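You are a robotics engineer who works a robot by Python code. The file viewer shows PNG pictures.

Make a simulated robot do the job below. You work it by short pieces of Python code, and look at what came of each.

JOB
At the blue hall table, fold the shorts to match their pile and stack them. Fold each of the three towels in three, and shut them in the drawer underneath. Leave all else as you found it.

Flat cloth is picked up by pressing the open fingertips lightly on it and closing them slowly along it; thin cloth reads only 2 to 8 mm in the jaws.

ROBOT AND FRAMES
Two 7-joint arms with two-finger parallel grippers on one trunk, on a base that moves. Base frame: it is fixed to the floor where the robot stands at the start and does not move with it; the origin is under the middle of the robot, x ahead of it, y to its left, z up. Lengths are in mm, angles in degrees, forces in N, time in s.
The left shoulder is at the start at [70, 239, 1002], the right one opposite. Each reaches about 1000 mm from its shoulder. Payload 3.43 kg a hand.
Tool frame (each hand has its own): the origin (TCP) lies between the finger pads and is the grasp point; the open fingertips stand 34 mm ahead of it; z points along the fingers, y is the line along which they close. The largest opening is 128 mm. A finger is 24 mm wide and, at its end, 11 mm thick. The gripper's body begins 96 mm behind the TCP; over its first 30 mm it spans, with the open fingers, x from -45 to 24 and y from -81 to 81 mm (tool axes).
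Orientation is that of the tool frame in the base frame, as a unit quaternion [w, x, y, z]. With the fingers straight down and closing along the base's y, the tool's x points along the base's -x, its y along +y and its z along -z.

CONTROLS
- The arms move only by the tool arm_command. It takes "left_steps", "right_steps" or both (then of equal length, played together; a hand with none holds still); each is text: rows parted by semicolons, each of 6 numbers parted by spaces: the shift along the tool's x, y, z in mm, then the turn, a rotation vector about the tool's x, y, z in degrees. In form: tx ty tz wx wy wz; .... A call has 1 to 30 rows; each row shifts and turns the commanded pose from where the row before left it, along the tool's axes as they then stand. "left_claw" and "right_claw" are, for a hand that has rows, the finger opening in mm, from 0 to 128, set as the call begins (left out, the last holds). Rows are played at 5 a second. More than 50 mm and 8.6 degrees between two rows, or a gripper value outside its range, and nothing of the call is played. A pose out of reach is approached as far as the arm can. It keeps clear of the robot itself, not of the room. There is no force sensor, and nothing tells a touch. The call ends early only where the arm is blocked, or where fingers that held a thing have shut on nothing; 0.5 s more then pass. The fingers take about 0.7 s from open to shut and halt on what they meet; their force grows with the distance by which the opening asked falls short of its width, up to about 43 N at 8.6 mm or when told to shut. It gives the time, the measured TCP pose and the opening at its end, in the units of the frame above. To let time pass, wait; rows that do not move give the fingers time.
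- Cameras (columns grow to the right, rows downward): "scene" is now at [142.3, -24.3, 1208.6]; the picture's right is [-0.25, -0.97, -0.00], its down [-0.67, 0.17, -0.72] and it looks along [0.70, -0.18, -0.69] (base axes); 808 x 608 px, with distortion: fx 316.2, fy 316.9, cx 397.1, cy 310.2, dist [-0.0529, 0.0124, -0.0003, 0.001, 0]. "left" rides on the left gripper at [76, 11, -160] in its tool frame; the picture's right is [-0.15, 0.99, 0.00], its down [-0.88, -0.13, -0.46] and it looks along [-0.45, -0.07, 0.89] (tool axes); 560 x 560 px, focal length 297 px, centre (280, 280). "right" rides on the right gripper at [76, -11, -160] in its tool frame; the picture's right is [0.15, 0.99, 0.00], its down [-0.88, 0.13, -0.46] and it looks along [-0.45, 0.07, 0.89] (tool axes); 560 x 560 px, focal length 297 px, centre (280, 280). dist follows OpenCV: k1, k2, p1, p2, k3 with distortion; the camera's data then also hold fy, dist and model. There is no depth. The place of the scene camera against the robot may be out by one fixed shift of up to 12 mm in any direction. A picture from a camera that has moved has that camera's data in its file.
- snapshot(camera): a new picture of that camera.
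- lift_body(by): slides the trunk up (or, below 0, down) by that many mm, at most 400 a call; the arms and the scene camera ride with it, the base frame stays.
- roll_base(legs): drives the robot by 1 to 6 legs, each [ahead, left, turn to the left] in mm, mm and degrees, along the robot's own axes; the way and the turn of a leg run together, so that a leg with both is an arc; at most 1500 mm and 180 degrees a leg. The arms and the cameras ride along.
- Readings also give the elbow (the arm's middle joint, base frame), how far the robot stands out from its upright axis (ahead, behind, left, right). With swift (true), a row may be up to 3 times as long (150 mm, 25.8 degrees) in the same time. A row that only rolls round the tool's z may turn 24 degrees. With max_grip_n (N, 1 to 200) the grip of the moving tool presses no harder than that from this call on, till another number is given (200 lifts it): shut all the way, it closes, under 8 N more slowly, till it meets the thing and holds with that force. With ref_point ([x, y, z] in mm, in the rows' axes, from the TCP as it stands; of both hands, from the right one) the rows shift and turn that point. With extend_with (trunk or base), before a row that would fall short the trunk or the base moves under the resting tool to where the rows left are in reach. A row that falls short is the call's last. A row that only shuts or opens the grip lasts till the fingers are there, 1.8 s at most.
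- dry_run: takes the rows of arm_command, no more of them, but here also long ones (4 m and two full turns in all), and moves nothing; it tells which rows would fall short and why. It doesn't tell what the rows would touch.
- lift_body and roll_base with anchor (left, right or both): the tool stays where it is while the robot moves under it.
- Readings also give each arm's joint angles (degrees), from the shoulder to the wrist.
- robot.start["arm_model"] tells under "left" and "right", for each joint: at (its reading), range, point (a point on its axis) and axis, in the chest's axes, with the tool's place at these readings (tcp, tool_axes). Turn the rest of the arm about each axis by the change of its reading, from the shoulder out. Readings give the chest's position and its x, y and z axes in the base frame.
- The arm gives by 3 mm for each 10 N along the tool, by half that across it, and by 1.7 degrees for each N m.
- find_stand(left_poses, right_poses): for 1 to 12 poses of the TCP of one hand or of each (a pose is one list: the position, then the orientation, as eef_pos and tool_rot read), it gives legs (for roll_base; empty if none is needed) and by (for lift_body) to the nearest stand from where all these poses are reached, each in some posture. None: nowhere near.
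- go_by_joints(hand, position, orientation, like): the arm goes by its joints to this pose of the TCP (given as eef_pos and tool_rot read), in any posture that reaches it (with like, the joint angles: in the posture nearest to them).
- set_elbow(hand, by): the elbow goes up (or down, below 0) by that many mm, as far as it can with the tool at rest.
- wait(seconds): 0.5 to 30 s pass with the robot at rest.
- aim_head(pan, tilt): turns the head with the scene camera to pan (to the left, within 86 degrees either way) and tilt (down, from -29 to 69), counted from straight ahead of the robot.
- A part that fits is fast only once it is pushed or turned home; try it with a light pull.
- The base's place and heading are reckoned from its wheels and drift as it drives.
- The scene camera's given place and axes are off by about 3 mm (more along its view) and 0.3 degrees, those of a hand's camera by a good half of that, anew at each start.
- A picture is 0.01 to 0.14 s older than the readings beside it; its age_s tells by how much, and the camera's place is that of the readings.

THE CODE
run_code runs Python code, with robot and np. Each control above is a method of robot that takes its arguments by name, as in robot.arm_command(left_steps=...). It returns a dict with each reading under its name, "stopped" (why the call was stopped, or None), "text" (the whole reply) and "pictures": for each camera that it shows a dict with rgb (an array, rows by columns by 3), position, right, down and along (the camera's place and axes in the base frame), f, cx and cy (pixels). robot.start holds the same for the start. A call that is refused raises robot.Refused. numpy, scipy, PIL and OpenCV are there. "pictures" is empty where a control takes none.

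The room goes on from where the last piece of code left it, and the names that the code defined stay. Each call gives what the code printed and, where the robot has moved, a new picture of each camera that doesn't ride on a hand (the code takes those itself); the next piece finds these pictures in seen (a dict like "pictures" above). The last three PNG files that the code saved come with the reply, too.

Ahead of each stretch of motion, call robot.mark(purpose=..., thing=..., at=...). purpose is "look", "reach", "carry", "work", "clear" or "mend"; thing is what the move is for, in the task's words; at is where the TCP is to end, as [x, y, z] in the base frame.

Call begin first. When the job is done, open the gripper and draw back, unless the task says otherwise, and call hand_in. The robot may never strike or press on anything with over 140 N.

Request:
begin()

```text
The code runs in /workdir/runs/start0.
t: 0.0
left_eef_pos: [438.6, 53.7, 931.9]
left_tool_rot: [-0.001, -0.001, 1.0, 0.001]
left_finger_gap: 128.0
left_joint angles: [114.2, 25.3, -89.4, 120.8, 114.3, -88.2, 95.3]
left_elbow: [436.0, 393.0, 1167.0]
right_eef_pos: [454.0, -396.2, 909.2]
right_tool_rot: [0.0, 0.0, 1.0, 0.001]
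right_finger_gap: 128.0
right_joint angles: [-22.4, 121.2, 28.1, 121.9, -64.2, 77.0, -137.3]
right_elbow: [186.0, -598.0, 1209.0]
trunk travel left (down, up): [-482.0, 458.0]
robot x, y, heading: [0.6, 1.9, 0.1]
stands out: [520.0, 300.0, 450.0, 690.0]
chest position: [3.3, -1.2, 1001.7]
chest axes: [[1.0, 0.0, -0.0033], [0.0, 1.0, 0.0012], [0.0033, -0.0012, 1.0]]
head pan, tilt: [-14.5, 43.5]
at 0 s; pictures: scene
```

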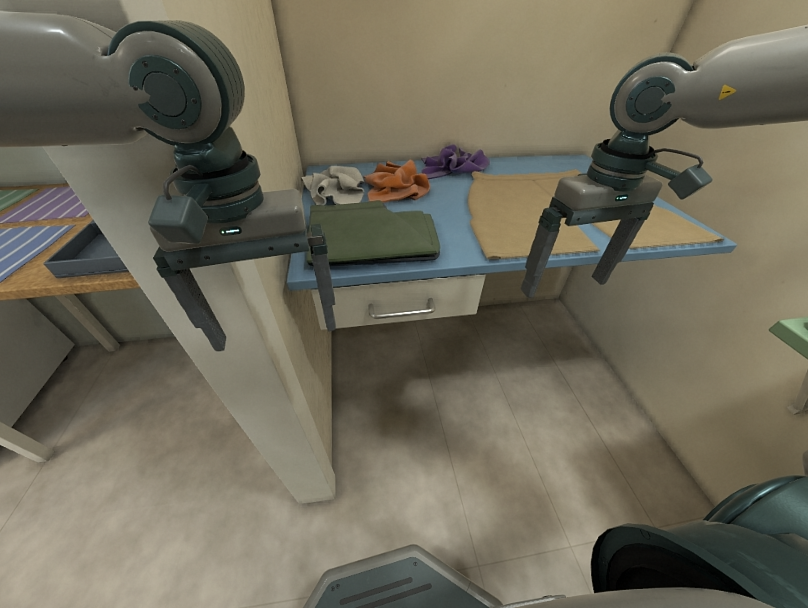

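```python
import json
from PIL import Image
def show(k,v,ind=0):
    if isinstance(v,dict):
        print(' '*ind+k)
        for a,b in v.items(): show(a,b,ind+2)
    elif isinstance(v,np.ndarray) and v.size>50: print(' '*ind+k,v.shape)
    else: print(' '*ind+k,v)
show('start',robot.start)
print([m for m in dir(robot) if not m.startswith('_')])
p=robot.start['pictures']['scene']
Image.fromarray(p['rgb']).crop((260,100,780,360)).resize((1560,780),Image.LANCZOS).save('a.png')
l=robot.snapshot(camera='left'); r=robot.snapshot(camera='right')
Image.fromarray(l['pictures']['left']['rgb']).save('l.png')
Image.fromarray(r['pictures']['right']['rgb']).save('r.png')
```

```text
start
  stopped None
  text t: 0.0
left_eef_pos: [438.6, 53.7, 931.9]
left_tool_rot: [-0.001, -0.001, 1.0, 0.001]
left_finger_gap: 128.0
left_joint angles: [114.2, 25.3, -89.4, 120.8, 114.3, -88.2, 95.3]
left_elbow: [436.0, 393.0, 1167.0]
right_eef_pos: [454.0, -396.2, 909.2]
right_tool_rot: [0.0, 0.0, 1.0, 0.001]
right_finger_gap: 128.0
right_joint angles: [-22.4, 121.2, 28.1, 121.9, -64.2, 77.0, -137.3]
right_elbow: [186.0, -598.0, 1209.0]
trunk travel left (down, up): [-482.0, 458.0]
robot x, y, heading: [0.6, 1.9, 0.1]
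stands out: [520.0, 300.0, 450.0, 690.0]
chest position: [3.3, -1.2, 1001.7]
chest axes: [[1.0, 0.0, -0.0033], [0.0, 1.0, 0.0012], [0.0033, -0.0012, 1.0]]
head pan, tilt: [-14.5, 43.5]
  t 0.0
  left_eef_pos [438.6, 53.7, 931.9]
  left_tool_rot [-0.001, -0.001, 1.0, 0.001]
  left_finger_gap 128.0
  left_joint angles [114.2, 25.3, -89.4, 120.8, 114.3, -88.2, 95.3]
  left_elbow [436.0, 393.0, 1167.0]
  right_eef_pos [454.0, -396.2, 909.2]
  right_tool_rot [0.0, 0.0, 1.0, 0.001]
  right_finger_gap 128.0
  right_joint angles [-22.4, 121.2, 28.1, 121.9, -64.2, 77.0, -137.3]
  right_elbow [186.0, -598.0, 1209.0]
  trunk travel left (down, up) [-482.0, 458.0]
  robot x, y, heading [0.6, 1.9, 0.1]
  stands out [520.0, 300.0, 450.0, 690.0]
  chest position [3.3, -1.2, 1001.7]
  chest axes [[1.0, 0.0, -0.0033], [0.0, 1.0, 0.0012], [0.0033, -0.0012, 1.0]]
  head pan, tilt [-14.5, 43.5]
  pictures
    scene
      position [ 142.3  -24.3 1208.6]
      right [-2.501e-01 -9.682e-01 -3.000e-04]
      down [-0.6691  0.1731 -0.7228]
      along [ 0.6998 -0.1805 -0.6911]
      f 316.2
      cx 397.1
      cy 310.2
      fy 316.9
      dist [-0.0529  0.0124 -0.0003  0.001   0.    ]
      model radial
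      age_s 0.028
      rgb (608, 808, 3)
    right
      position [ 377.8 -407.9 1069. ]
      right [-0.1453  0.9893  0.003 ]
      down [0.8811 0.128  0.4553]
      along [ 0.45    0.0688 -0.8903]
      f 297.2
      cx 280.0
      cy 280.0
      age_s 0.044
      rgb (560, 560, 3)
    left
      position [ 363.3   64.9 1092.2]
      right [0.1454 0.9894 0.0024]
      down [ 0.8819 -0.1308  0.4532]
      along [ 0.4487 -0.0638 -0.8915]
      f 297.2
      cx 280.0
      cy 280.0
      age_s 0.028
      rgb (560, 560, 3)
  arm_model
    left
      at [114.17, 25.29, -89.44, 120.76, 114.26, -88.22, 95.25]
      range [[-66.0, 170.0], [-23.0, 147.0], [-147.0, 147.0], [2.0, 144.0], [-164.0, 164.0], [-115.0, 115.0], [-172.0, 172.0]]
      point [[66.7, 164.5, 0.4], [66.7, 240.6, 0.3], [172.5, 295.6, 48.2], [432.1, 394.4, 165.9], [451.9, 284.1, 176.2], [431.2, 56.2, 169.3], [431.5, 56.1, 114.3]]
      axis [[0.0, -1.0, 0.0012], [-0.4125, 0.0011, 0.911], [-0.8236, -0.4277, -0.3724], [0.4163, -0.01, -0.9092], [0.0903, 0.9955, 0.0304], [-0.9959, 0.0905, -0.005], [-0.0049, 0.0012, 1.0]]
      slides [False, False, False, False, False, False, False]
      tcp [432.4, 55.9, -66.7]
      tool_axes [[-1.0, -0.0011, -0.0049], [-0.0011, 1.0, -0.0012], [0.0049, -0.0012, -1.0]]
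    right
      at [-22.44, 121.24, 28.14, 121.93, -64.23, 76.99, -137.33]
      range [[-66.0, 170.0], [-23.0, 147.0], [-147.0, 147.0], [2.0, 144.0], [-164.0, 164.0], [-115.0, 115.0], [-172.0, 172.0]]
      point [[66.7, -162.1, 0.8], [66.7, -238.2, 0.9], [91.9, -348.1, 62.7], [182.4, -596.3, 208.2], [281.9, -544.7, 198.4], [446.4, -393.7, 147.8], [446.7, -393.8, 92.8]]
      axis [[0.0, -1.0, 0.0012], [-0.9255, 0.0005, 0.3786], [0.1964, -0.8544, 0.481], [-0.1511, 0.4583, 0.8758], [0.7184, 0.6596, -0.2212], [-0.6772, 0.7358, -0.0055], [0.0067, -0.0013, -1.0]]
      slides [False, False, False, False, False, False, False]
      tcp [448.0, -394.0, -88.2]
      tool_axes [[-1.0, 0.0008, -0.0067], [0.0008, 1.0, -0.0013], [0.0067, -0.0013, -1.0]]
['Refused', 'start']
at 0 s; pictures: a.png, l.png, r.png
```

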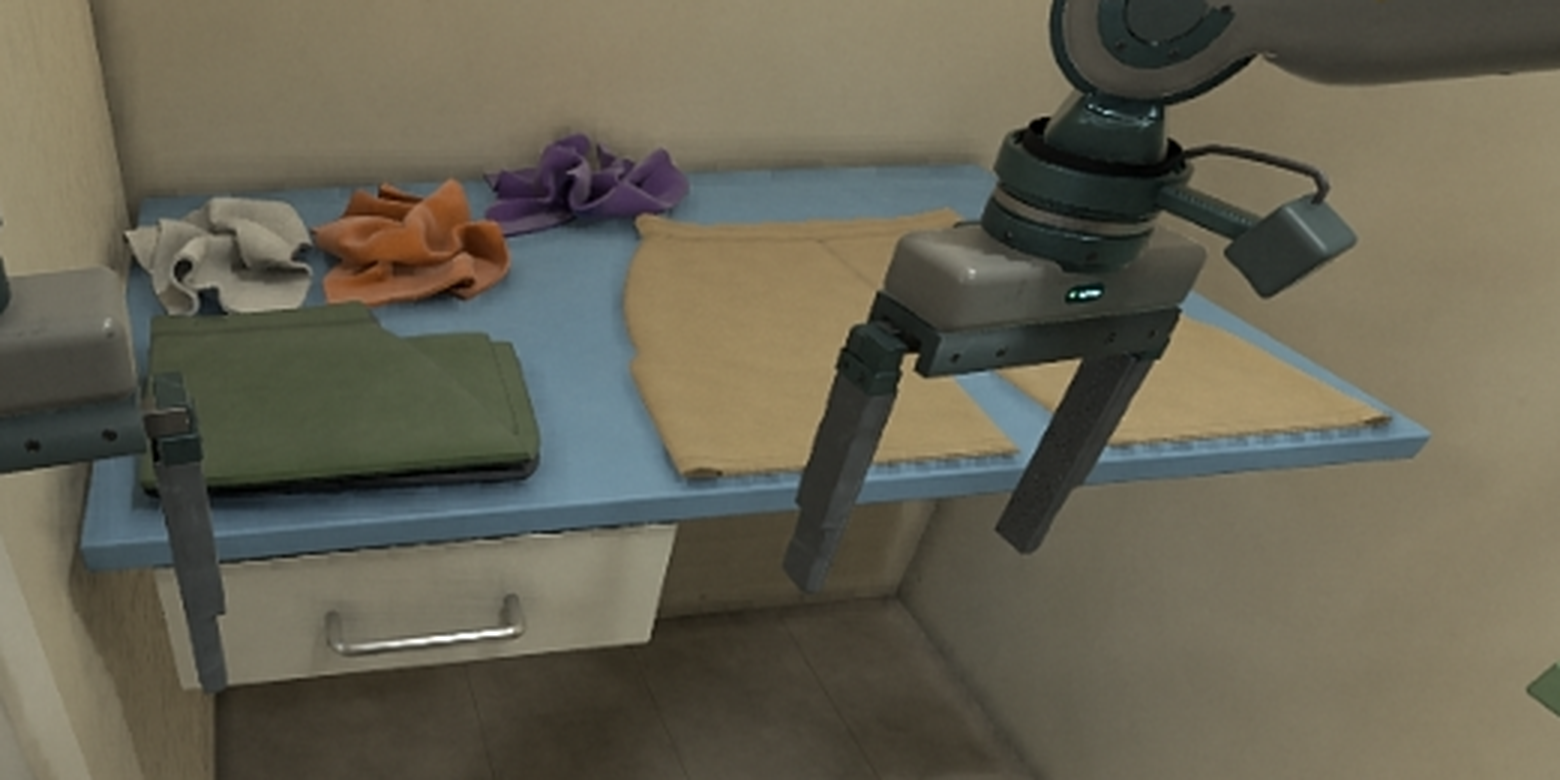

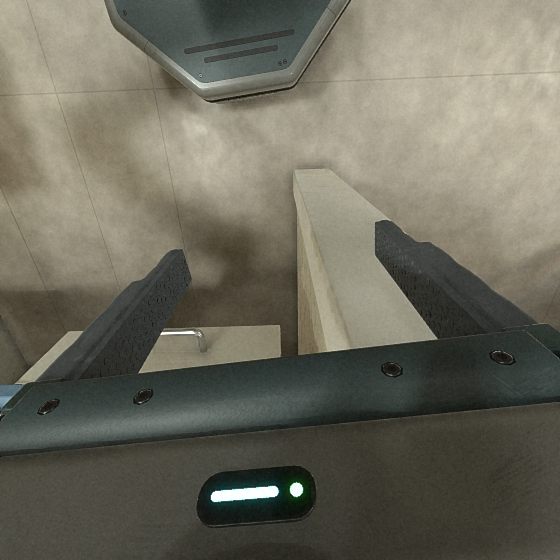

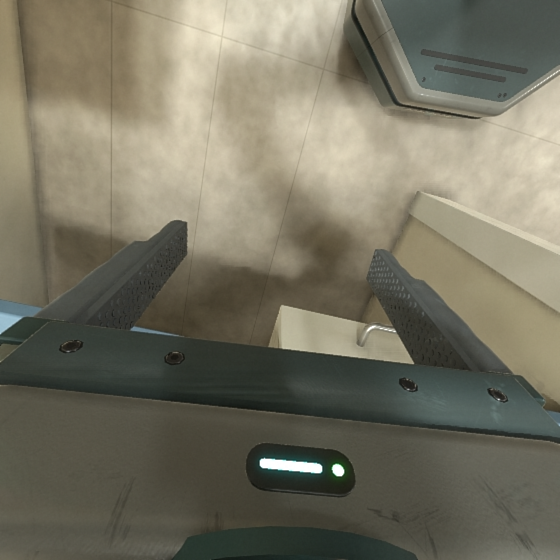

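```python
import cv2, time
from scipy.spatial.transform import Rotation as Rot, Slerp
np.set_printoptions(precision=1,suppress=True,linewidth=150)
def ray(p,u,v):
    if 'dist' in p and p['dist'] is not None:
        K=np.array([[p['f'],0,p['cx']],[0,p.get('fy',p['f']),p['cy']],[0,0,1.]])
        x,y=cv2.undistortPointsIter(np.array([[[u,v]]],float),K,np.array(p['dist'],float),None,None,(3,100,1e-9))[0,0]
    else:
        x,y=(u-p['cx'])/p['f'],(v-p['cy'])/p['f']
    d=np.array(p['right'])*x+np.array(p['down'])*y+np.array(p['along'])
    return np.array(p['position'],float),d/np.linalg.norm(d)
def onz(p,u,v,z):
    o,d=ray(p,u,v); return o+d*(z-o[2])/d[2]
def proj(p,P):
    P=np.atleast_2d(np.array(P,float))-np.array(p['position'])
    X=P@np.array(p['right']);Y=P@np.array(p['down']);Z=P@np.array(p['along'])
    x=X/Z;y=Y/Z
    if 'dist' in p and p['dist'] is not None:
        k1,k2,p1,p2,k3=p['dist']; r2=x*x+y*y; f=1+k1*r2+k2*r2**2+k3*r2**3
        x,y=x*f+2*p1*x*y+p2*(r2+2*x*x), y*f+p1*(r2+2*y*y)+2*p2*x*y
    uv=np.stack([p['cx']+p['f']*x,p['cy']+p.get('fy',p['f'])*y],1)
    uv[Z<1]=-1e4
    return uv
def tri(*obs):
    A=np.zeros((3,3));b=np.zeros(3);R=[]
    for p,u,v in obs:
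        o,d=ray(p,u,v);M=np.eye(3)-np.outer(d,d);A+=M;b+=M@o;R.append((M,o))
    P=np.linalg.solve(A,b)
    return P,[round(float(np.linalg.norm(M@(P-o))),1) for M,o in R]
S0=robot.start['pictures']['scene'];L0=l['pictures']['left'];R0=r['pictures']['right']
print('drawer LL',tri((S0,321.5,329.5),(L0,280,325)))
print('drawer LR',tri((S0,477,314),(L0,68,331),(R0,281,306)))
print('partition foot',onz(S0,334,499,0),onz(S0,297,503,0),onz(L0,294,170,0),onz(L0,329,169,0),onz(R0,419,191,0))
print('room corner',onz(S0,560,298,0),onz(S0,332,332,0), onz(S0,715,505,0))
for z in (700,740,780,820):
    print(z,[onz(S0,u,v,z) for u,v in [(287,283),(736,245),(585,155),(307,167)]])
```

```text
drawer LL (array([654.5,  21.8, 682.9]), [2.0, 2.0])
drawer LR (array([ 637.3, -364.5,  650.5]), [5.9, 4.6, 2.4])
partition foot [509.8 106.6   0. ] [527.4 231.9   0. ] [496.5  97.1   0. ] [510.9 217.5   0. ] [501.  106.3   0. ]
room corner [ 1227.5 -1285.6     0. ] [1292.8   26.9    0. ] [  144.4 -1162.2     0. ]
700 [array([826.4,  92.5, 700. ]), array([  676.8, -1261.4,   700. ]), array([ 1513.9, -1356. ,   700. ]), array([1668.6,    4.6,  700. ])]
740 [array([772.6,  83.3, 740. ]), array([  634.8, -1164.2,   740. ]), array([ 1406. , -1251.2,   740. ]), array([1548.6,    2.3,  740. ])]
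780 [array([718.8,  74.1, 780. ]), array([  592.8, -1066.9,   780. ]), array([ 1298.1, -1146.5,   780. ]), array([1428.5,    0.1,  780. ])]
820 [array([665. ,  64.9, 820. ]), array([ 550.7, -969.6,  820. ]), array([ 1190.3, -1041.8,   820. ]), array([1308.5,   -2.2,  820. ])]
at 0 s; pictures: none, as the robot has not moved
```

```python
from PIL import ImageDraw
def Rq(q): return Rot.from_quat([q[1],q[2],q[3],q[0]])
def qof(R):
    q=R.as_quat(); return [float(q[3]),float(q[0]),float(q[1]),float(q[2])]
def crop(p,box,s,name,pts=None,lines=None,grid=True,gain=1.0):
    rgb=p['rgb'] if gain==1 else np.clip(p['rgb']*float(gain),0,255).astype(np.uint8)
    im=Image.fromarray(rgb).crop(box).resize((int((box[2]-box[0])*s),int((box[3]-box[1])*s)),Image.BICUBIC)
    d=ImageDraw.Draw(im)
    T=lambda uv:((uv[0]+.5-box[0])*s,(uv[1]+.5-box[1])*s)
    if grid:
        st=10 if s>=5 else (20 if s>=2.5 else 50)
        for u in range((box[0]//st+1)*st,box[2],st):
            x=T((u,0))[0]; d.line([(x,0),(x,8)],fill='yellow'); d.text((x+2,8),str(u),fill='yellow')
        for v in range((box[1]//st+1)*st,box[3],st):
            y=T((0,v))[1]; d.line([(0,y),(8,y)],fill='yellow'); d.text((10,y-5),str(v),fill='yellow')
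    if pts is not None:
        for i,uv in enumerate(proj(p,pts)):
            x,y=T(uv); d.ellipse([x-2,y-2,x+2,y+2],fill='red')
    if lines is not None:
        for L in lines:
            L=np.array(L,float); Q=np.concatenate([np.linspace(a,b,12) for a,b in zip(L[:-1],L[1:])])
            d.line([T(uv) for uv in proj(p,Q)],fill='red')
    im.save(name); return im
def tips(st,h):
    P=np.array(st[h+'_eef_pos']);R=Rq(st[h+'_tool_rot']);g=st[h+'_finger_gap']/2
    return [P+R.apply([x,s*(g+y),34]) for s in(-1,1) for x in(-12,12) for y in(0,11)]
a=crop(S0,(180,280,360,370),7,'a.png',pts=tips(robot.start,'left'))
b=crop(S0,(490,240,670,330),7,'b.png',pts=tips(robot.start,'right'))
robot.mark(purpose='look',thing='the room to the right of the table',at=robot.start['right_eef_pos'])
st=robot.aim_head(pan=-65,tilt=40)
print(st['text'])
```

```text
t: 1.6
left_eef_pos: [438.9, 54.0, 932.2]
left_tool_rot: [-0.002, -0.001, 1.0, 0.001]
left_finger_gap: 128.0
left_joint angles: [114.2, 25.3, -89.4, 120.7, 114.3, -88.3, 95.2]
left_elbow: [436.0, 393.0, 1167.0]
right_eef_pos: [454.3, -395.9, 909.0]
right_tool_rot: [-0.001, 0.0, 1.0, 0.001]
right_finger_gap: 128.0
right_joint angles: [-22.6, 121.3, 28.2, 121.9, -64.2, 76.9, -137.4]
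right_elbow: [187.0, -598.0, 1209.0]
trunk travel left (down, up): [-482.0, 458.0]
robot x, y, heading: [0.6, 1.9, 0.1]
stands out: [520.0, 300.0, 450.0, 690.0]
chest position: [3.3, -1.2, 1001.7]
chest axes: [[1.0, 0.0, -0.0033], [0.0, 1.0, 0.0012], [0.0033, -0.0012, 1.0]]
head pan, tilt: [-65.0, 40.0]
at 2 s; pictures: scene, a.png, b.png
```

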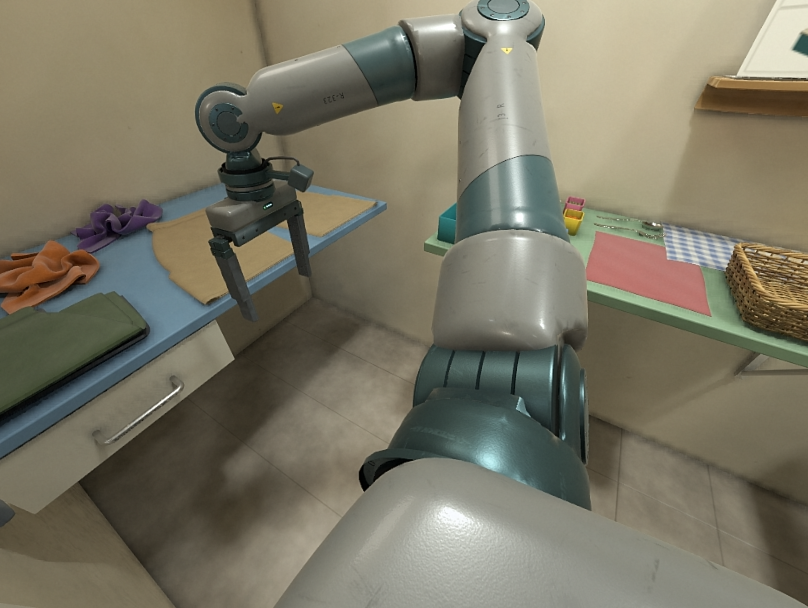

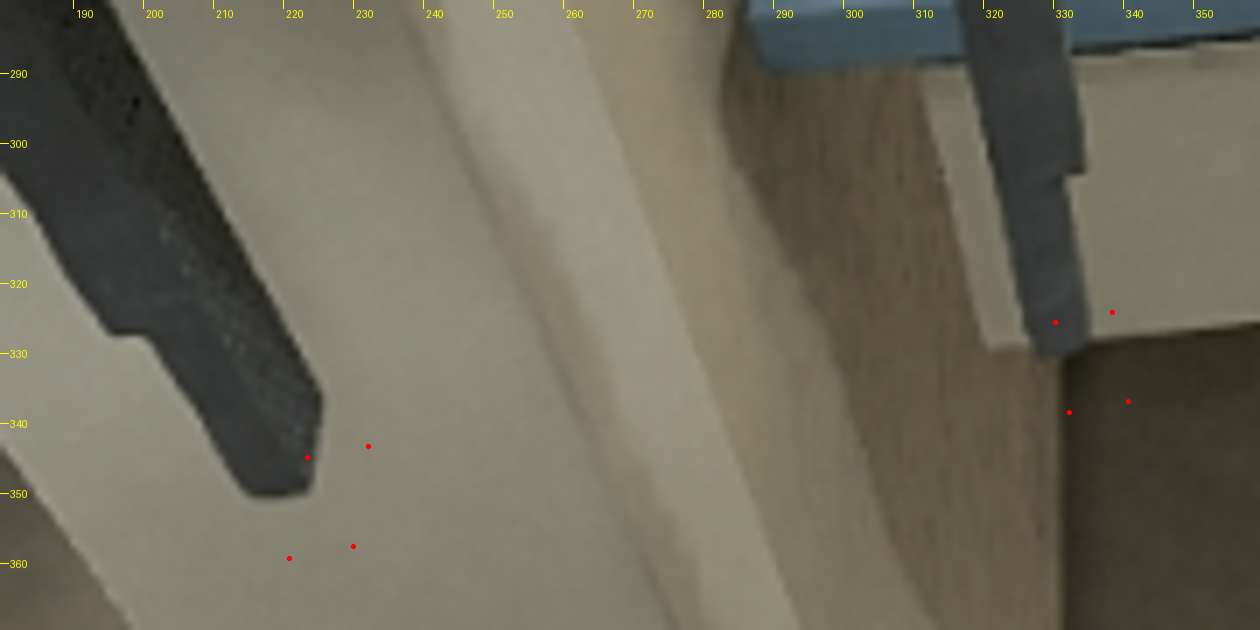

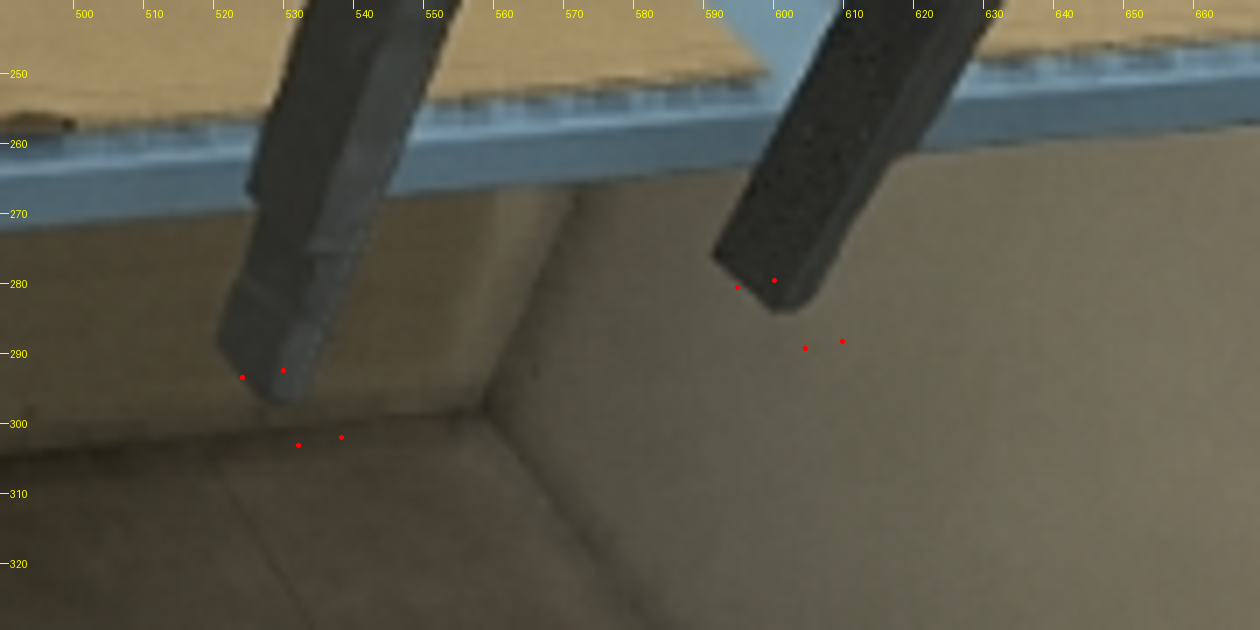

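```python
from scipy.optimize import least_squares
S1=seen['scene']
TL=np.array(tips(robot.start,'left'));TR=np.array(tips(robot.start,'right'))
print(proj(S0,TL),proj(S0,TR))
obs=[((232,343.3),(225.5,336.5)),((230,357.6),(223.8,350)),((220.8,359.3),(214.5,350.5)),((332.2,338.4),(326.8,330.5)),((340.7,336.8),(335,329.5)),
((524,293.4),(520.5,288.5)),((532,303),(527.5,297.3)),((538.3,302),(533,296.5)),((594.8,280.5),(591.3,276)),((604.6,289.2),(600,284.3)),((610,288.2),(605,283))]
A=np.vstack([TL,TR]);U=proj(S0,A)
idx=[np.argmin(np.linalg.norm(U-np.array(a),axis=1)) for a,b in obs];O=np.array([b for a,b in obs])
def shifted(p,s):
    q=dict(p);q['position']=np.array(p['position'])+s;return q
res=least_squares(lambda s:np.r_[(proj(shifted(S0,s),A[idx])-O).ravel(),s*0.05],np.zeros(3));print(res.x,res.fun)
sh=res.x
print({k:v for k,v in S1.items() if k!='rgb'})
crop(shifted(S1,sh),(200,170,460,340),5,'a.png',pts=tips(st,'right'))
crop(S1,(0,170,280,520),3.5,'b.png')
```

```text
[[330.3 325.5]
 [338.4 324.1]
 [332.3 338.5]
 [340.7 336.9]
 [232.1 343.3]
 [223.4 344.9]
 [230.  357.6]
 [220.9 359.3]] [[594.9 280.6]
 [600.1 279.6]
 [604.5 289.3]
 [609.9 288.2]
 [530.1 292.4]
 [524.1 293.5]
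 [538.2 302. ]
 [532.1 303.2]]
[-7.9 -5.9 -6.9] [ 0.8 -0.4  0.   0.1  0.2  1.3 -0.5  0.9 -0.2  0.3 -1.  -0.7 -0.1 -0.   0.5 -0.4 -0.7 -0.8  0.2 -0.6  0.6 -0.3 -0.4 -0.3 -0.3]
{'position': array([  93.9,  -86.8, 1214.3]), 'right': array([-0.9, -0.4,  0. ]), 'down': array([-0.3,  0.6, -0.8]), 'along': array([ 0.3, -0.7, -0.6]), 'f': 316.2, 'cx': 397.1, 'cy': 310.2, 'fy': 316.9, 'dist': array([-0.1,  0. , -0. ,  0. ,  0. ]), 'model': 'radial', 'age_s': 0.018}
at 2 s; pictures: a.png, b.png
```

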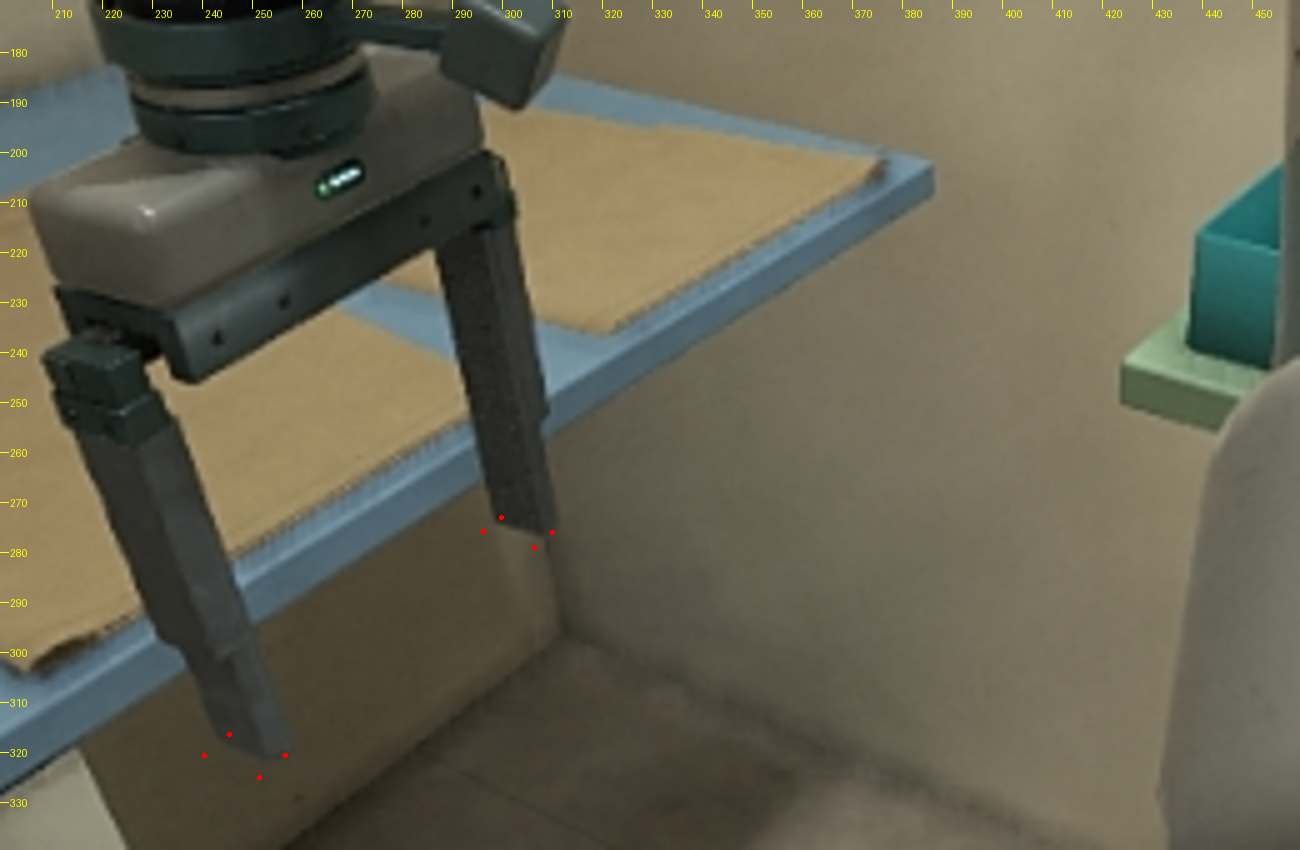

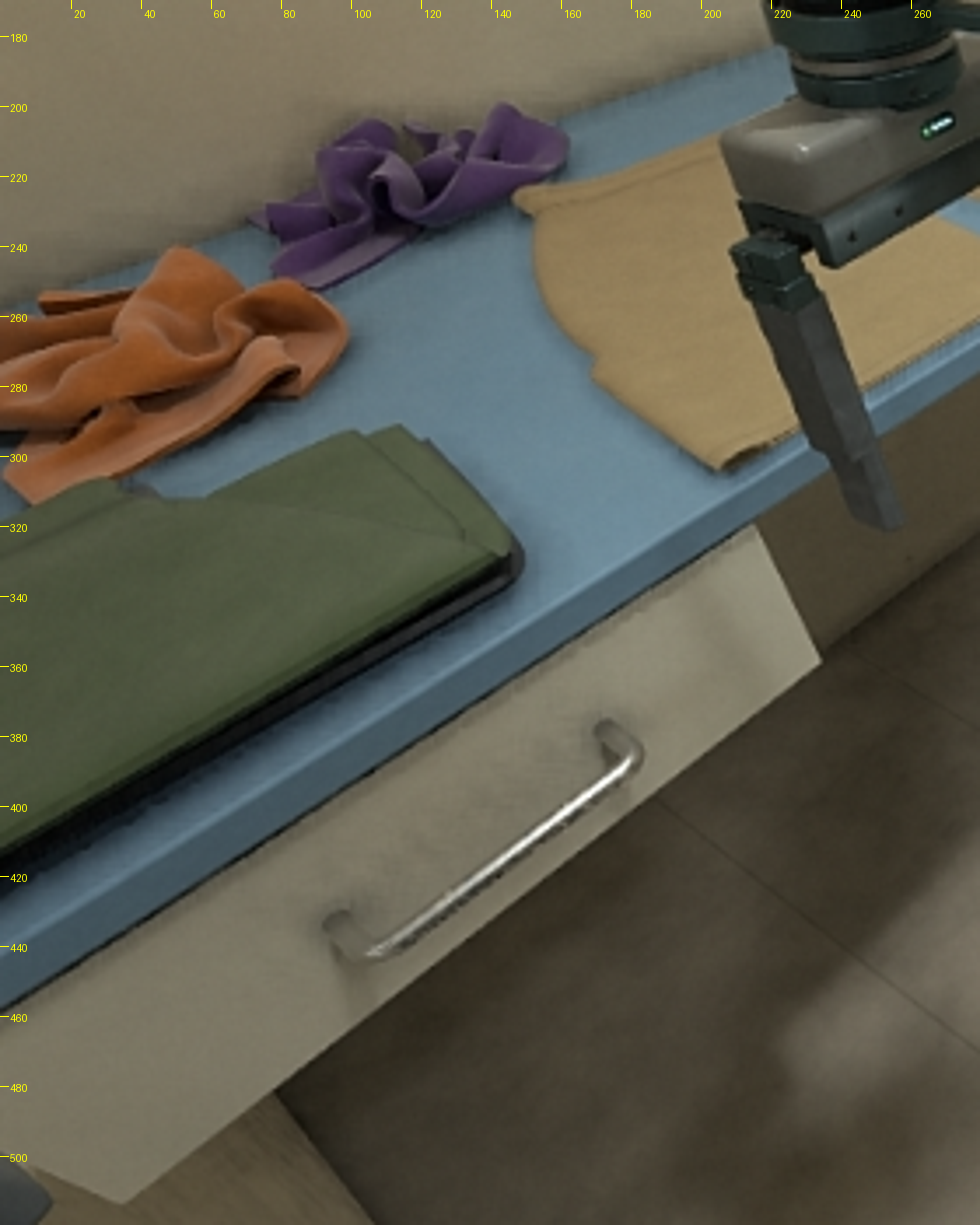

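```python
np.set_printoptions(precision=2,suppress=True,linewidth=150)
T1=np.array(tips(st,'right'));U1=proj(shifted(S1,sh),T1)
obs1=[((240.3,320.5),(242.5,316.8)),((251.4,325),(253,321.3)),((256.5,320.6),(258.3,318)),((296.2,275.7),(298,273.8)),((306.3,279),(308.3,276.6)),((310,276),(311,274))]
idx1=[np.argmin(np.linalg.norm(U1-np.array(a),axis=1)) for a,b in obs1];O1=np.array([b for a,b in obs1])
def cal(p,x,mode):
    q=dict(p);M=np.array([p['right'],p['down'],p['along']]).T
    q['position']=np.array(p['position'])+(x[:3] if mode==0 else M@x[:3])
    M2=M@Rot.from_rotvec(np.radians(x[3:6])).as_matrix()
    q['right'],q['down'],q['along']=M2.T;return q
for mode in(0,1):
    f=lambda x:np.r_[(proj(cal(S0,x,mode),A[idx])-O).ravel(),(proj(cal(S1,x,mode),T1[idx1])-O1).ravel(),x[:3]*0.07,x[3:]*2]
    res=least_squares(f,np.zeros(6));print(mode,res.x,res.cost)
    a,b=cal(S0,res.x,mode),cal(S1,res.x,mode)
    print('tableFR',tri((a,736.3,245),(b,386.3,202.5)))
    print('drawerLR',tri((a,476.7,314),(b,234,358.5)),tri((a,476.7,314),(b,234,358.5),(L0,68,331),(R0,281,306)))
    print('drawerLL',tri((a,321.5,329.3),(b,34,513)))
    print('shorts',tri((a,487.7,259),(b,205,304)),tri((a,472,172),(b,146.5,225.5)))
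    print('floorcorner',onz(a,559,297.5,0),onz(b,312.5,296.5,0))
    print('green shelf',tri((a,769.5,329),(b,423.5,242.5)))
    if mode==1: X1=res.x
    else: X0=res.x
```

```text
0 [-3.5  -4.29 -3.92 -0.64  0.26 -0.35] 5.998872964457411
tableFR (array([  557.2 , -1012.02,   797.72]), [2.9, 2.9])
drawerLR (array([ 614.13, -354.72,  664.54]), [0.7, 0.7]) (array([ 635.16, -366.81,  645.13]), [3.6, 2.1, 1.9, 4.3])
drawerLL (array([644.71,  13.18, 676.09]), [1.3, 1.3])
shorts (array([ 634.6 , -361.13,  811.31]), [1.2, 1.2]) (array([1149.3 , -560.17,  789.68]), [0.5, 0.5])
floorcorner [ 1204.59 -1279.12     0.  ] [ 1198.14 -1257.27     0.  ]
green shelf (array([ 314.5 , -730.83,  834.72]), [6.2, 6.2])
1 [ 5.06 11.6   1.49  0.29  0.27 -0.09] 4.351152174245716
tableFR (array([  574.7 , -1053.  ,   787.28]), [0.6, 0.6])
drawerLR (array([ 625.44, -361.09,  657.58]), [0.0, 0.0]) (array([ 635.43, -366.87,  647.9 ]), [1.0, 0.8, 1.5, 2.6])
drawerLL (array([669.83,  14.97, 655.08]), [1.0, 1.0])
shorts (array([ 628.98, -357.66,  818.66]), [0.6, 0.6]) (array([1135.42, -555.16,  806.27]), [1.2, 1.2])
floorcorner [ 1228.1  -1296.92     0.  ] [ 1222.31 -1289.41     0.  ]
green shelf (array([ 312.64, -727.44,  837.36]), [8.5, 8.5])
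at 2 s; pictures: none, as the robot has not moved
```

```python
np.set_printoptions(precision=1,suppress=True,linewidth=150)
XC=X1.copy()
def SC(p): return cal(p,XC,1)
a,b=SC(S0),SC(S1)
for z in (790,805,820):
    print(z,'FL,FR,BR,BL',[onz(a,u,v,z)[:2] for u,v in [(286.5,282),(736.3,245),(585,155),(307,166.5)]])
    print('   shelf',[onz(b,u,v,z)[:2] for u,v in [(423.5,242.5),(588,287),(807,356)]], onz(a,769.5,329,z)[:2])
    print('   shorts',[onz(a,u,v,z)[:2] for u,v in [(487.7,259),(599.5,250),(723,239.5),(472,172),(577,169.5)]])
    print('   pile',[onz(a,u,v,z+20)[:2] for u,v in [(310,205),(383,201),(431,213),(439,252),(308,260)]])
print('right wall', onz(b,312.5,296.5,0),onz(b,416,345,0),onz(b,590,416,0),onz(b,780,492,0))
print('partition',onz(a,334,499,0),onz(a,332,335,0))
def topview(p,z,x0,x1,y0,y1,s=1.0,name=None,T=None,pts=None,step=50,gain=1.0):
    xs=np.arange(x1,x0,-1/s);ys=np.arange(y1,y0,-1/s)
    Y,X=np.meshgrid(ys,xs);P=np.stack([X.ravel(),Y.ravel(),np.full(X.size,z)],1)
    if T is not None: P=T(P)
    uv=proj(p,P).astype(np.float32)
    im=cv2.remap(p['rgb'],uv[:,0].reshape(X.shape),uv[:,1].reshape(X.shape),cv2.INTER_CUBIC)
    if gain!=1: im=np.clip(im*float(gain),0,255).astype(np.uint8)
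    if name is None: return im
    I=Image.fromarray(im);d=ImageDraw.Draw(I,'RGBA')
    for x in range(int(np.ceil(x0/step))*step,int(x1),step):
        d.line([(0,(x1-x)*s),(I.size[0],(x1-x)*s)],fill=(255,255,255,50));d.text((2,(x1-x)*s-10),str(x),fill='yellow')
    for y in range(int(np.ceil(y0/step))*step,int(y1),step):
        d.line([((y1-y)*s,0),((y1-y)*s,I.size[1])],fill=(255,255,255,50));d.text(((y1-y)*s+2,2),str(y),fill='yellow')
    if pts is not None:
        for q in pts:
            u,v=(y1-q[1])*s,(x1-q[0])*s; d.ellipse([u-3,v-3,u+3,v+3],fill='red')
    I.save(name);return im
_=topview(a,808,500,1400,-1150,150,1.1,'a.png')
_=topview(b,825,550,1100,-500,150,2,'b.png',gain=1.5)
```

```text
790 FL,FR,BR,BL [array([692.4,  64.2]), array([  571. , -1044.8]), array([ 1265. , -1131.3]), array([1383.5,   -9.5])]
   shelf [array([ 349.3, -829.8]), array([ -69. , -797.8]), array([-446.2, -738.3])] [ 329.8 -799. ]
   shorts [array([ 665.3, -381.9]), array([ 635.5, -667.6]), array([  600.5, -1036.7]), array([1180.3, -578.8]), array([1123.6, -981.2])]
   pile [array([1005. ,   -4.6]), array([ 977.7, -207.6]), array([ 874.1, -315.6]), array([ 690.9, -270.8]), array([732. ,  14.1])]
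805 FL,FR,BR,BL [array([671.9,  60.9]), array([  555. , -1007.5]), array([ 1223.6, -1090.9]), array([1337.7,  -10.1])]
   shelf [array([ 339.8, -802.8]), array([ -63.4, -771.9]), array([-426.9, -714.6])] [ 322.6 -770.7]
   shorts [array([ 645.9, -368.9]), array([ 617.1, -644.1]), array([ 583.4, -999.7]), array([1142. , -558.6]), array([1087.4, -946.3])]
   pile [array([971.4,  -5.5]), array([ 945.2, -200.6]), array([ 845.6, -304.5]), array([ 669.5, -261.5]), array([709. ,  12.5])]
820 FL,FR,BR,BL [array([651.5,  57.5]), array([ 539. , -970.2]), array([ 1182.1, -1050.4]), array([1291.9,  -10.8])]
   shelf [array([ 330.3, -775.8]), array([ -57.7, -746.1]), array([-407.6, -690.9])] [ 315.4 -742.4]
   shorts [array([ 626.4, -355.9]), array([ 598.7, -620.6]), array([ 566.3, -962.7]), array([1103.7, -538.4]), array([1051.1, -911.3])]
   pile [array([937.9,  -6.4]), array([ 912.7, -193.7]), array([ 817.1, -293.4]), array([ 648. , -252.1]), array([685.9,  10.9])]
right wall [ 1222.3 -1289.4     0. ] [  476.2 -1179.3     0. ] [ -369.7 -1104.8     0. ] [-1017.7 -1052.6     0. ]
partition [504.1  94.9   0. ] [1263.8   16.4    0. ]
at 2 s; pictures: a.png, b.png
```

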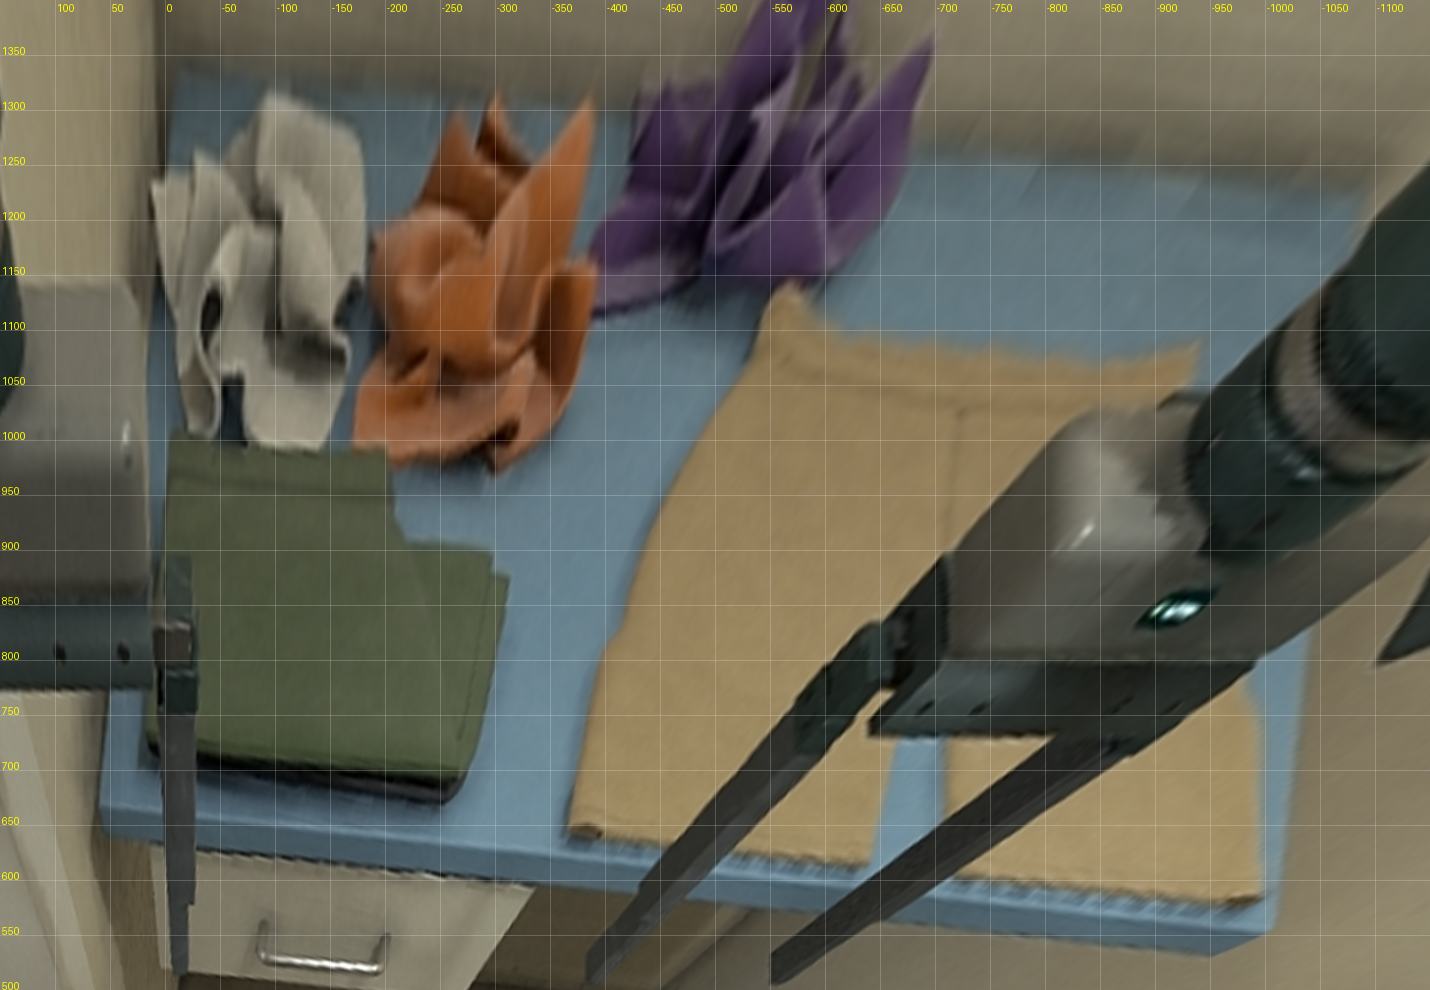

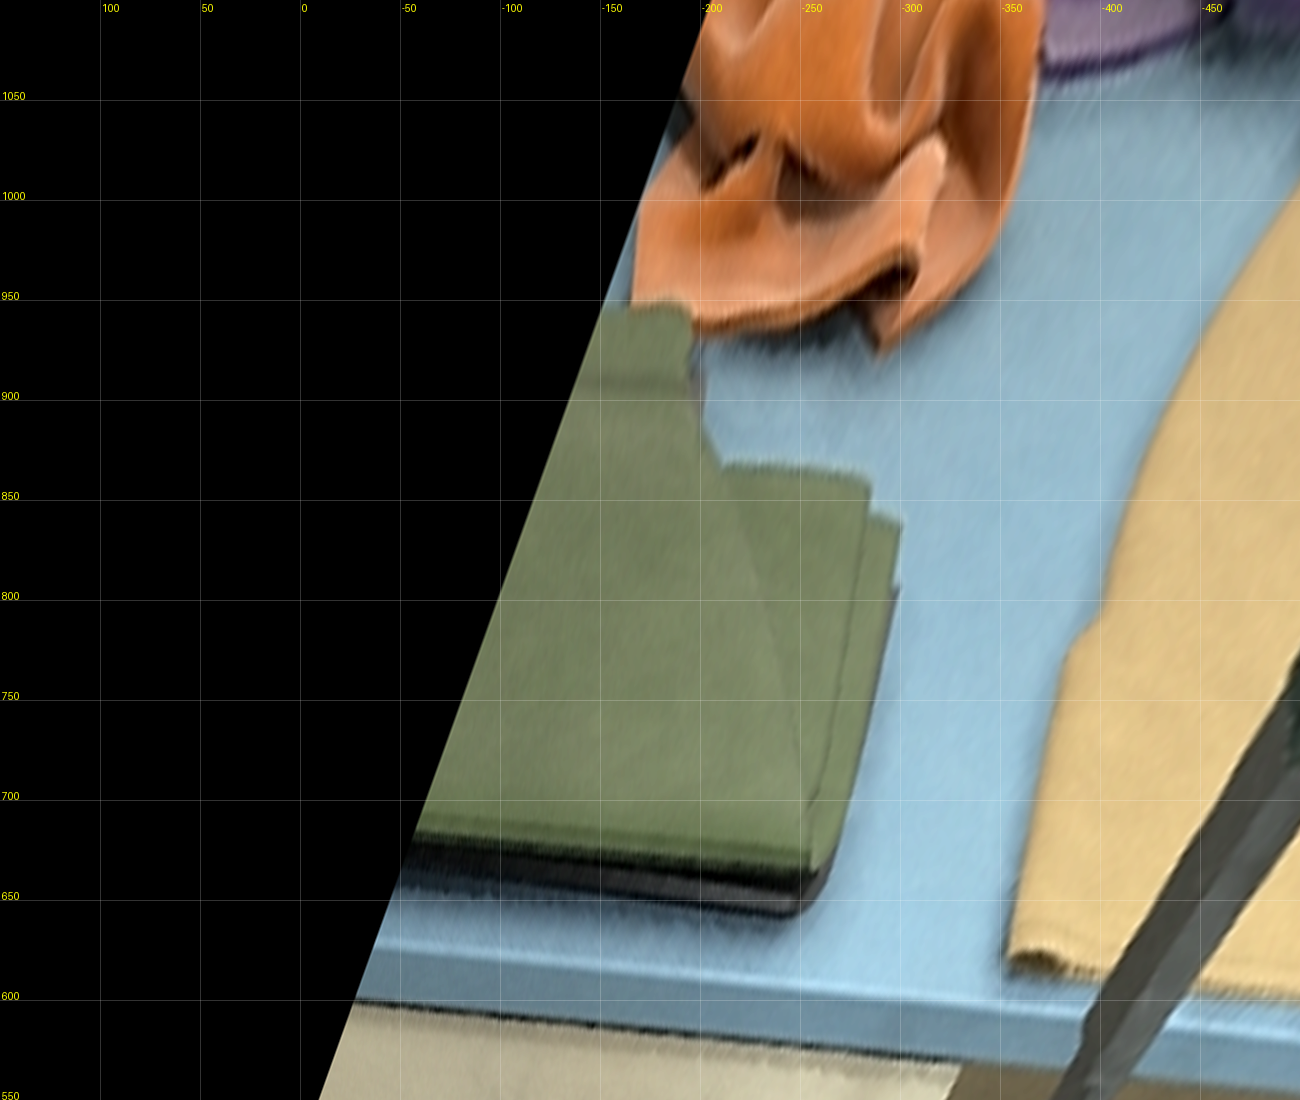

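```python
AM=robot.start['arm_model']
def fk(h,q,chest=None):
    m=AM[h];R=np.eye(3);t=np.zeros(3);pts=[];axs=[]
    for i in range(7):
        p0=np.array(m['point'][i]);ax=np.array(m['axis'][i]);ax=ax/np.linalg.norm(ax)
        pts.append(R@p0+t);axs.append(R@ax)
        Ri=Rot.from_rotvec(ax*np.radians(q[i]-m['at'][i])).as_matrix()
        t=t+R@(p0-Ri@p0);R=R@Ri
    P=R@np.array(m['tcp'])+t;M=R@np.array(m['tool_axes']).T
    pts=np.array(pts);axs=np.array(axs)
    if chest is not None:
        c,C=chest;P=c+C@P;M=C@M;pts=c+pts@C.T;axs=axs@C.T
    return P,M,pts,axs
def chest_of(s): return np.array(s['chest position']),np.array(s['chest axes']).T
for h in('left','right'):
    P,M,pts,_=fk(h,st[h+'_joint angles'],chest_of(st));print(P,pts)
    print(fk(h,[0,0,0,0,0,0,0])[:3])
d=robot.dry_run(left_steps='-200 0 0 0 0 0',right_steps='-600 0 0 0 0 0');print(d)
print(robot.find_stand(left_poses=[[1090,-560,850,0,0,1,0],[630,-380,850,0,0,1,0]],right_poses=[[1060,-900,850,0,0,1,0],[600,-960,850,0,0,1,0]]))
```

```text
[435.7  54.9 934.2] [[  70.   163.3 1002.1]
 [  70.   239.4 1002.1]
 [ 175.9  294.4 1049.7]
 [ 435.8  393.1 1166.8]
 [ 455.7  282.8 1177.1]
 [ 435.2   54.9 1170.2]
 [ 435.4   54.9 1115.2]]
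(array([   70.2,   239.5, -1000.7]), array([[-1., -0.,  0.],
       [-0.,  1., -0.],
       [-0., -0., -1.]]), array([[  66.7,  164.5,    0.4],
       [  66.7,  240.6,    0.3],
       [  67.2,  240.5, -128.2],
       [ 100.8,  240.1, -428. ],
       [  68.5,  240. , -535.8],
       [  69.3,  239.7, -764.7],
       [  69.5,  239.7, -819.7]]))
[ 451.3 -394.6  911. ] [[  70.  -163.3 1002.1]
 [  70.  -239.4 1002.1]
 [  95.6 -349.3 1063.7]
 [ 187.1 -597.5 1208.6]
 [ 286.5 -545.8 1198.4]
 [ 450.7 -394.7 1147. ]
 [ 450.8 -394.7 1092. ]]
(array([   70.2,  -239.3, -1000.1]), array([[-1.,  0.,  0.],
       [ 0.,  1., -0.],
       [-0., -0., -1.]]), array([[  66.7, -162.1,    0.8],
       [  66.7, -238.2,    0.9],
       [  67.1, -238.3, -127.7],
       [ 100.8, -238.6, -427.4],
       [  68.5, -238.8, -535.2],
       [  69.2, -239. , -764.1],
       [  69.5, -239.1, -819.1]]))
{'stopped': None, 'text': 'right hand would fall short: row 1 (row 1: joint 1, 2 at its end (1 is at the shoulder); short by 300.0 mm and 0.0 degrees; no clear posture reaches the last pose from here; it does with the base 300.0 mm ahead and 0.0 to the left and the trunk moved by 150.0; with extend_with the robot looks for a place from which the rows are in reach)', 'right hand would fall short': 'row 1 (row 1: joint 1, 2 at its end (1 is at the shoulder); short by 300.0 mm and 0.0 degrees; no clear posture reaches the last pose from here; it does with the base 300.0 mm ahead and 0.0 to the left and the trunk moved by 150.0; with extend_with the robot looks for a place from which the rows are in reach)', 'pictures': {}}
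{'stopped': None, 'text': 'legs: [[600.0, -525.0, 0.0]]\nby: 400.0', 'legs': [[600.0, -525.0, 0.0]], 'by': 400.0, 'pictures': {}}
at 2 s; pictures: scene
```

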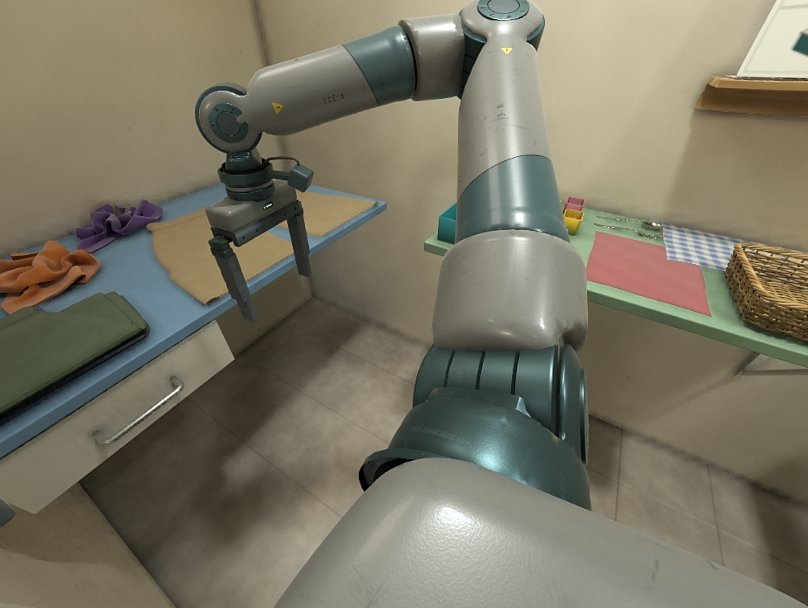

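```python
TA=np.radians(-6.2);TO=np.array([599.,-461.,0.]);ZT=817.
def setT(o,a):
    global TO,TA,TR_
    TO=np.array([o[0],o[1],0.]);TA=a;TR_=Rot.from_euler('z',a)
setT(TO,TA)
def T2B(P): return TR_.apply(np.array(P,float))+TO
def B2T(P): return TR_.inv().apply(np.array(P,float)-TO)
DOWN=Rq([0,0,1,0])
def ori(yaw=0,fwd=0,left=0,head=0):
    # in table frame: yaw about the tool's own axis, then lean so that the fingers point fwd / left (about axes turned by head)
    H=Rot.from_euler('z',head,degrees=True)
    return H*Rot.from_rotvec(np.radians([left,-fwd,0]))*H.inv()*Rot.from_euler('z',yaw,degrees=True)*DOWN
RNG={h:np.array(AM[h]['range']) for h in AM}
for h in AM:
    AM[h]['_p']=np.array(AM[h]['point']);a_=np.array(AM[h]['axis']);AM[h]['_a']=a_/np.linalg.norm(a_,axis=1)[:,None]
def rod(a,t):
    K=np.array([[0,-a[2],a[1]],[a[2],0,-a[0]],[-a[1],a[0],0]]);return np.eye(3)+np.sin(t)*K+(1-np.cos(t))*K@K
def fk(h,q,chest=None):
    m=AM[h];R=np.eye(3);t=np.zeros(3);pts=[];axs=[]
    for i in range(7):
        p0=m['_p'][i];ax=m['_a'][i];pts.append(R@p0+t);axs.append(R@ax)
        Ri=rod(ax,np.radians(q[i]-m['at'][i]));t=t+R@(p0-Ri@p0);R=R@Ri
    P=R@np.array(m['tcp'])+t;M=R@np.array(m['tool_axes']).T;pts=np.array(pts);axs=np.array(axs)
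    if chest is not None:
        c,C=chest;P=c+C@P;M=C@M;pts=c+pts@C.T;axs=axs@C.T
    return P,M,pts,axs
def ik(h,P,R,chest,q0,qref=None,it=60,w=None,mar=4):
    q=np.array(q0,float);M0=R.as_matrix();lo,hi=RNG[h][:,0]+mar,RNG[h][:,1]-mar
    for k in range(it):
        p,M,pts,axs=fk(h,q,chest)
        e=np.r_[P-p,300*Rot.from_matrix(M0@M.T).as_rotvec()]
        J=np.vstack([np.cross(axs,p-pts).T,300*axs.T])
        n=np.linalg.norm(e)
        if n<0.5 and (qref is None or k>25): break
        ec=e*min(1,120/max(n,1e-9));fr=np.ones(7)
        for _ in range(3):
            Jf=J*fr;Ji=Jf.T@np.linalg.inv(Jf@Jf.T+100*np.eye(6));dq=np.degrees(Ji@ec)
            if qref is not None and k<it-10: dq+=fr*((np.eye(7)-np.linalg.pinv(Jf)@Jf)@((np.array(qref)-q)*0.3*fr))
            bad=((q+dq<lo)|(q+dq>hi))&(fr>0)
            if not bad.any(): break
            q[bad]=np.clip(q+dq,lo,hi)[bad];fr[bad]=0;dq[bad]=0
        q=np.clip(q+dq,lo,hi)
    p,M,pts,axs=fk(h,q,chest)
    err=np.linalg.norm(np.r_[P-p,300*Rot.from_matrix(M0@M.T).as_rotvec()])
    return q,err,pts
def chestT(u,v,yaw,z): return np.array([u,v,z],float),Rot.from_euler('z',yaw,degrees=True).as_matrix()
for h,s in(('left',1),('right',-1)):
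    print(fk(h,[0]*7)[3])
    for q0 in([20,25,0,80,0,-80,0],[20,25,0,80,0,80,0]):
        q,e,pts=ik(h,np.array([200,s*200,900.]),ori(),chestT(-260,0,0,1380),q0,q0);print(h,q,e,pts[3])
```

```text
[[ 0. -1.  0.]
 [ 1.  0.  0.]
 [-0.  0.  1.]
 [ 0. -1.  0.]
 [-0.  0.  1.]
 [ 0. -1.  0.]
 [-0.  0.  1.]]
left [  22.8   30.   -40.1  116.5   40.2 -111.    50.6] 2.872451600952405e-13 [ -21.5  436.3 1038.6]
left [  33.1   37.8  -56.1  116.5   49.  -100.9   61.2] 0.3664531611177166 [  17.   481.4 1093.3]
[[ 0. -1.  0.]
 [-1.  0. -0.]
 [ 0. -0. -1.]
 [-0. -1.  0.]
 [ 0. -0. -1.]
 [-0. -1.  0.]
 [ 0. -0. -1.]]
right [  22.4   30.   -39.5  116.5   40.1 -111.    50.1] 3.607507709711861e-13 [ -23.4 -434.7 1038.7]
right [  74.3   47.2 -143.   133.8  160.    43.3  -47. ] 248.73924224989142 [  93.9 -539.5 1274.4]
at 2 s; pictures: none, as the robot has not moved
```

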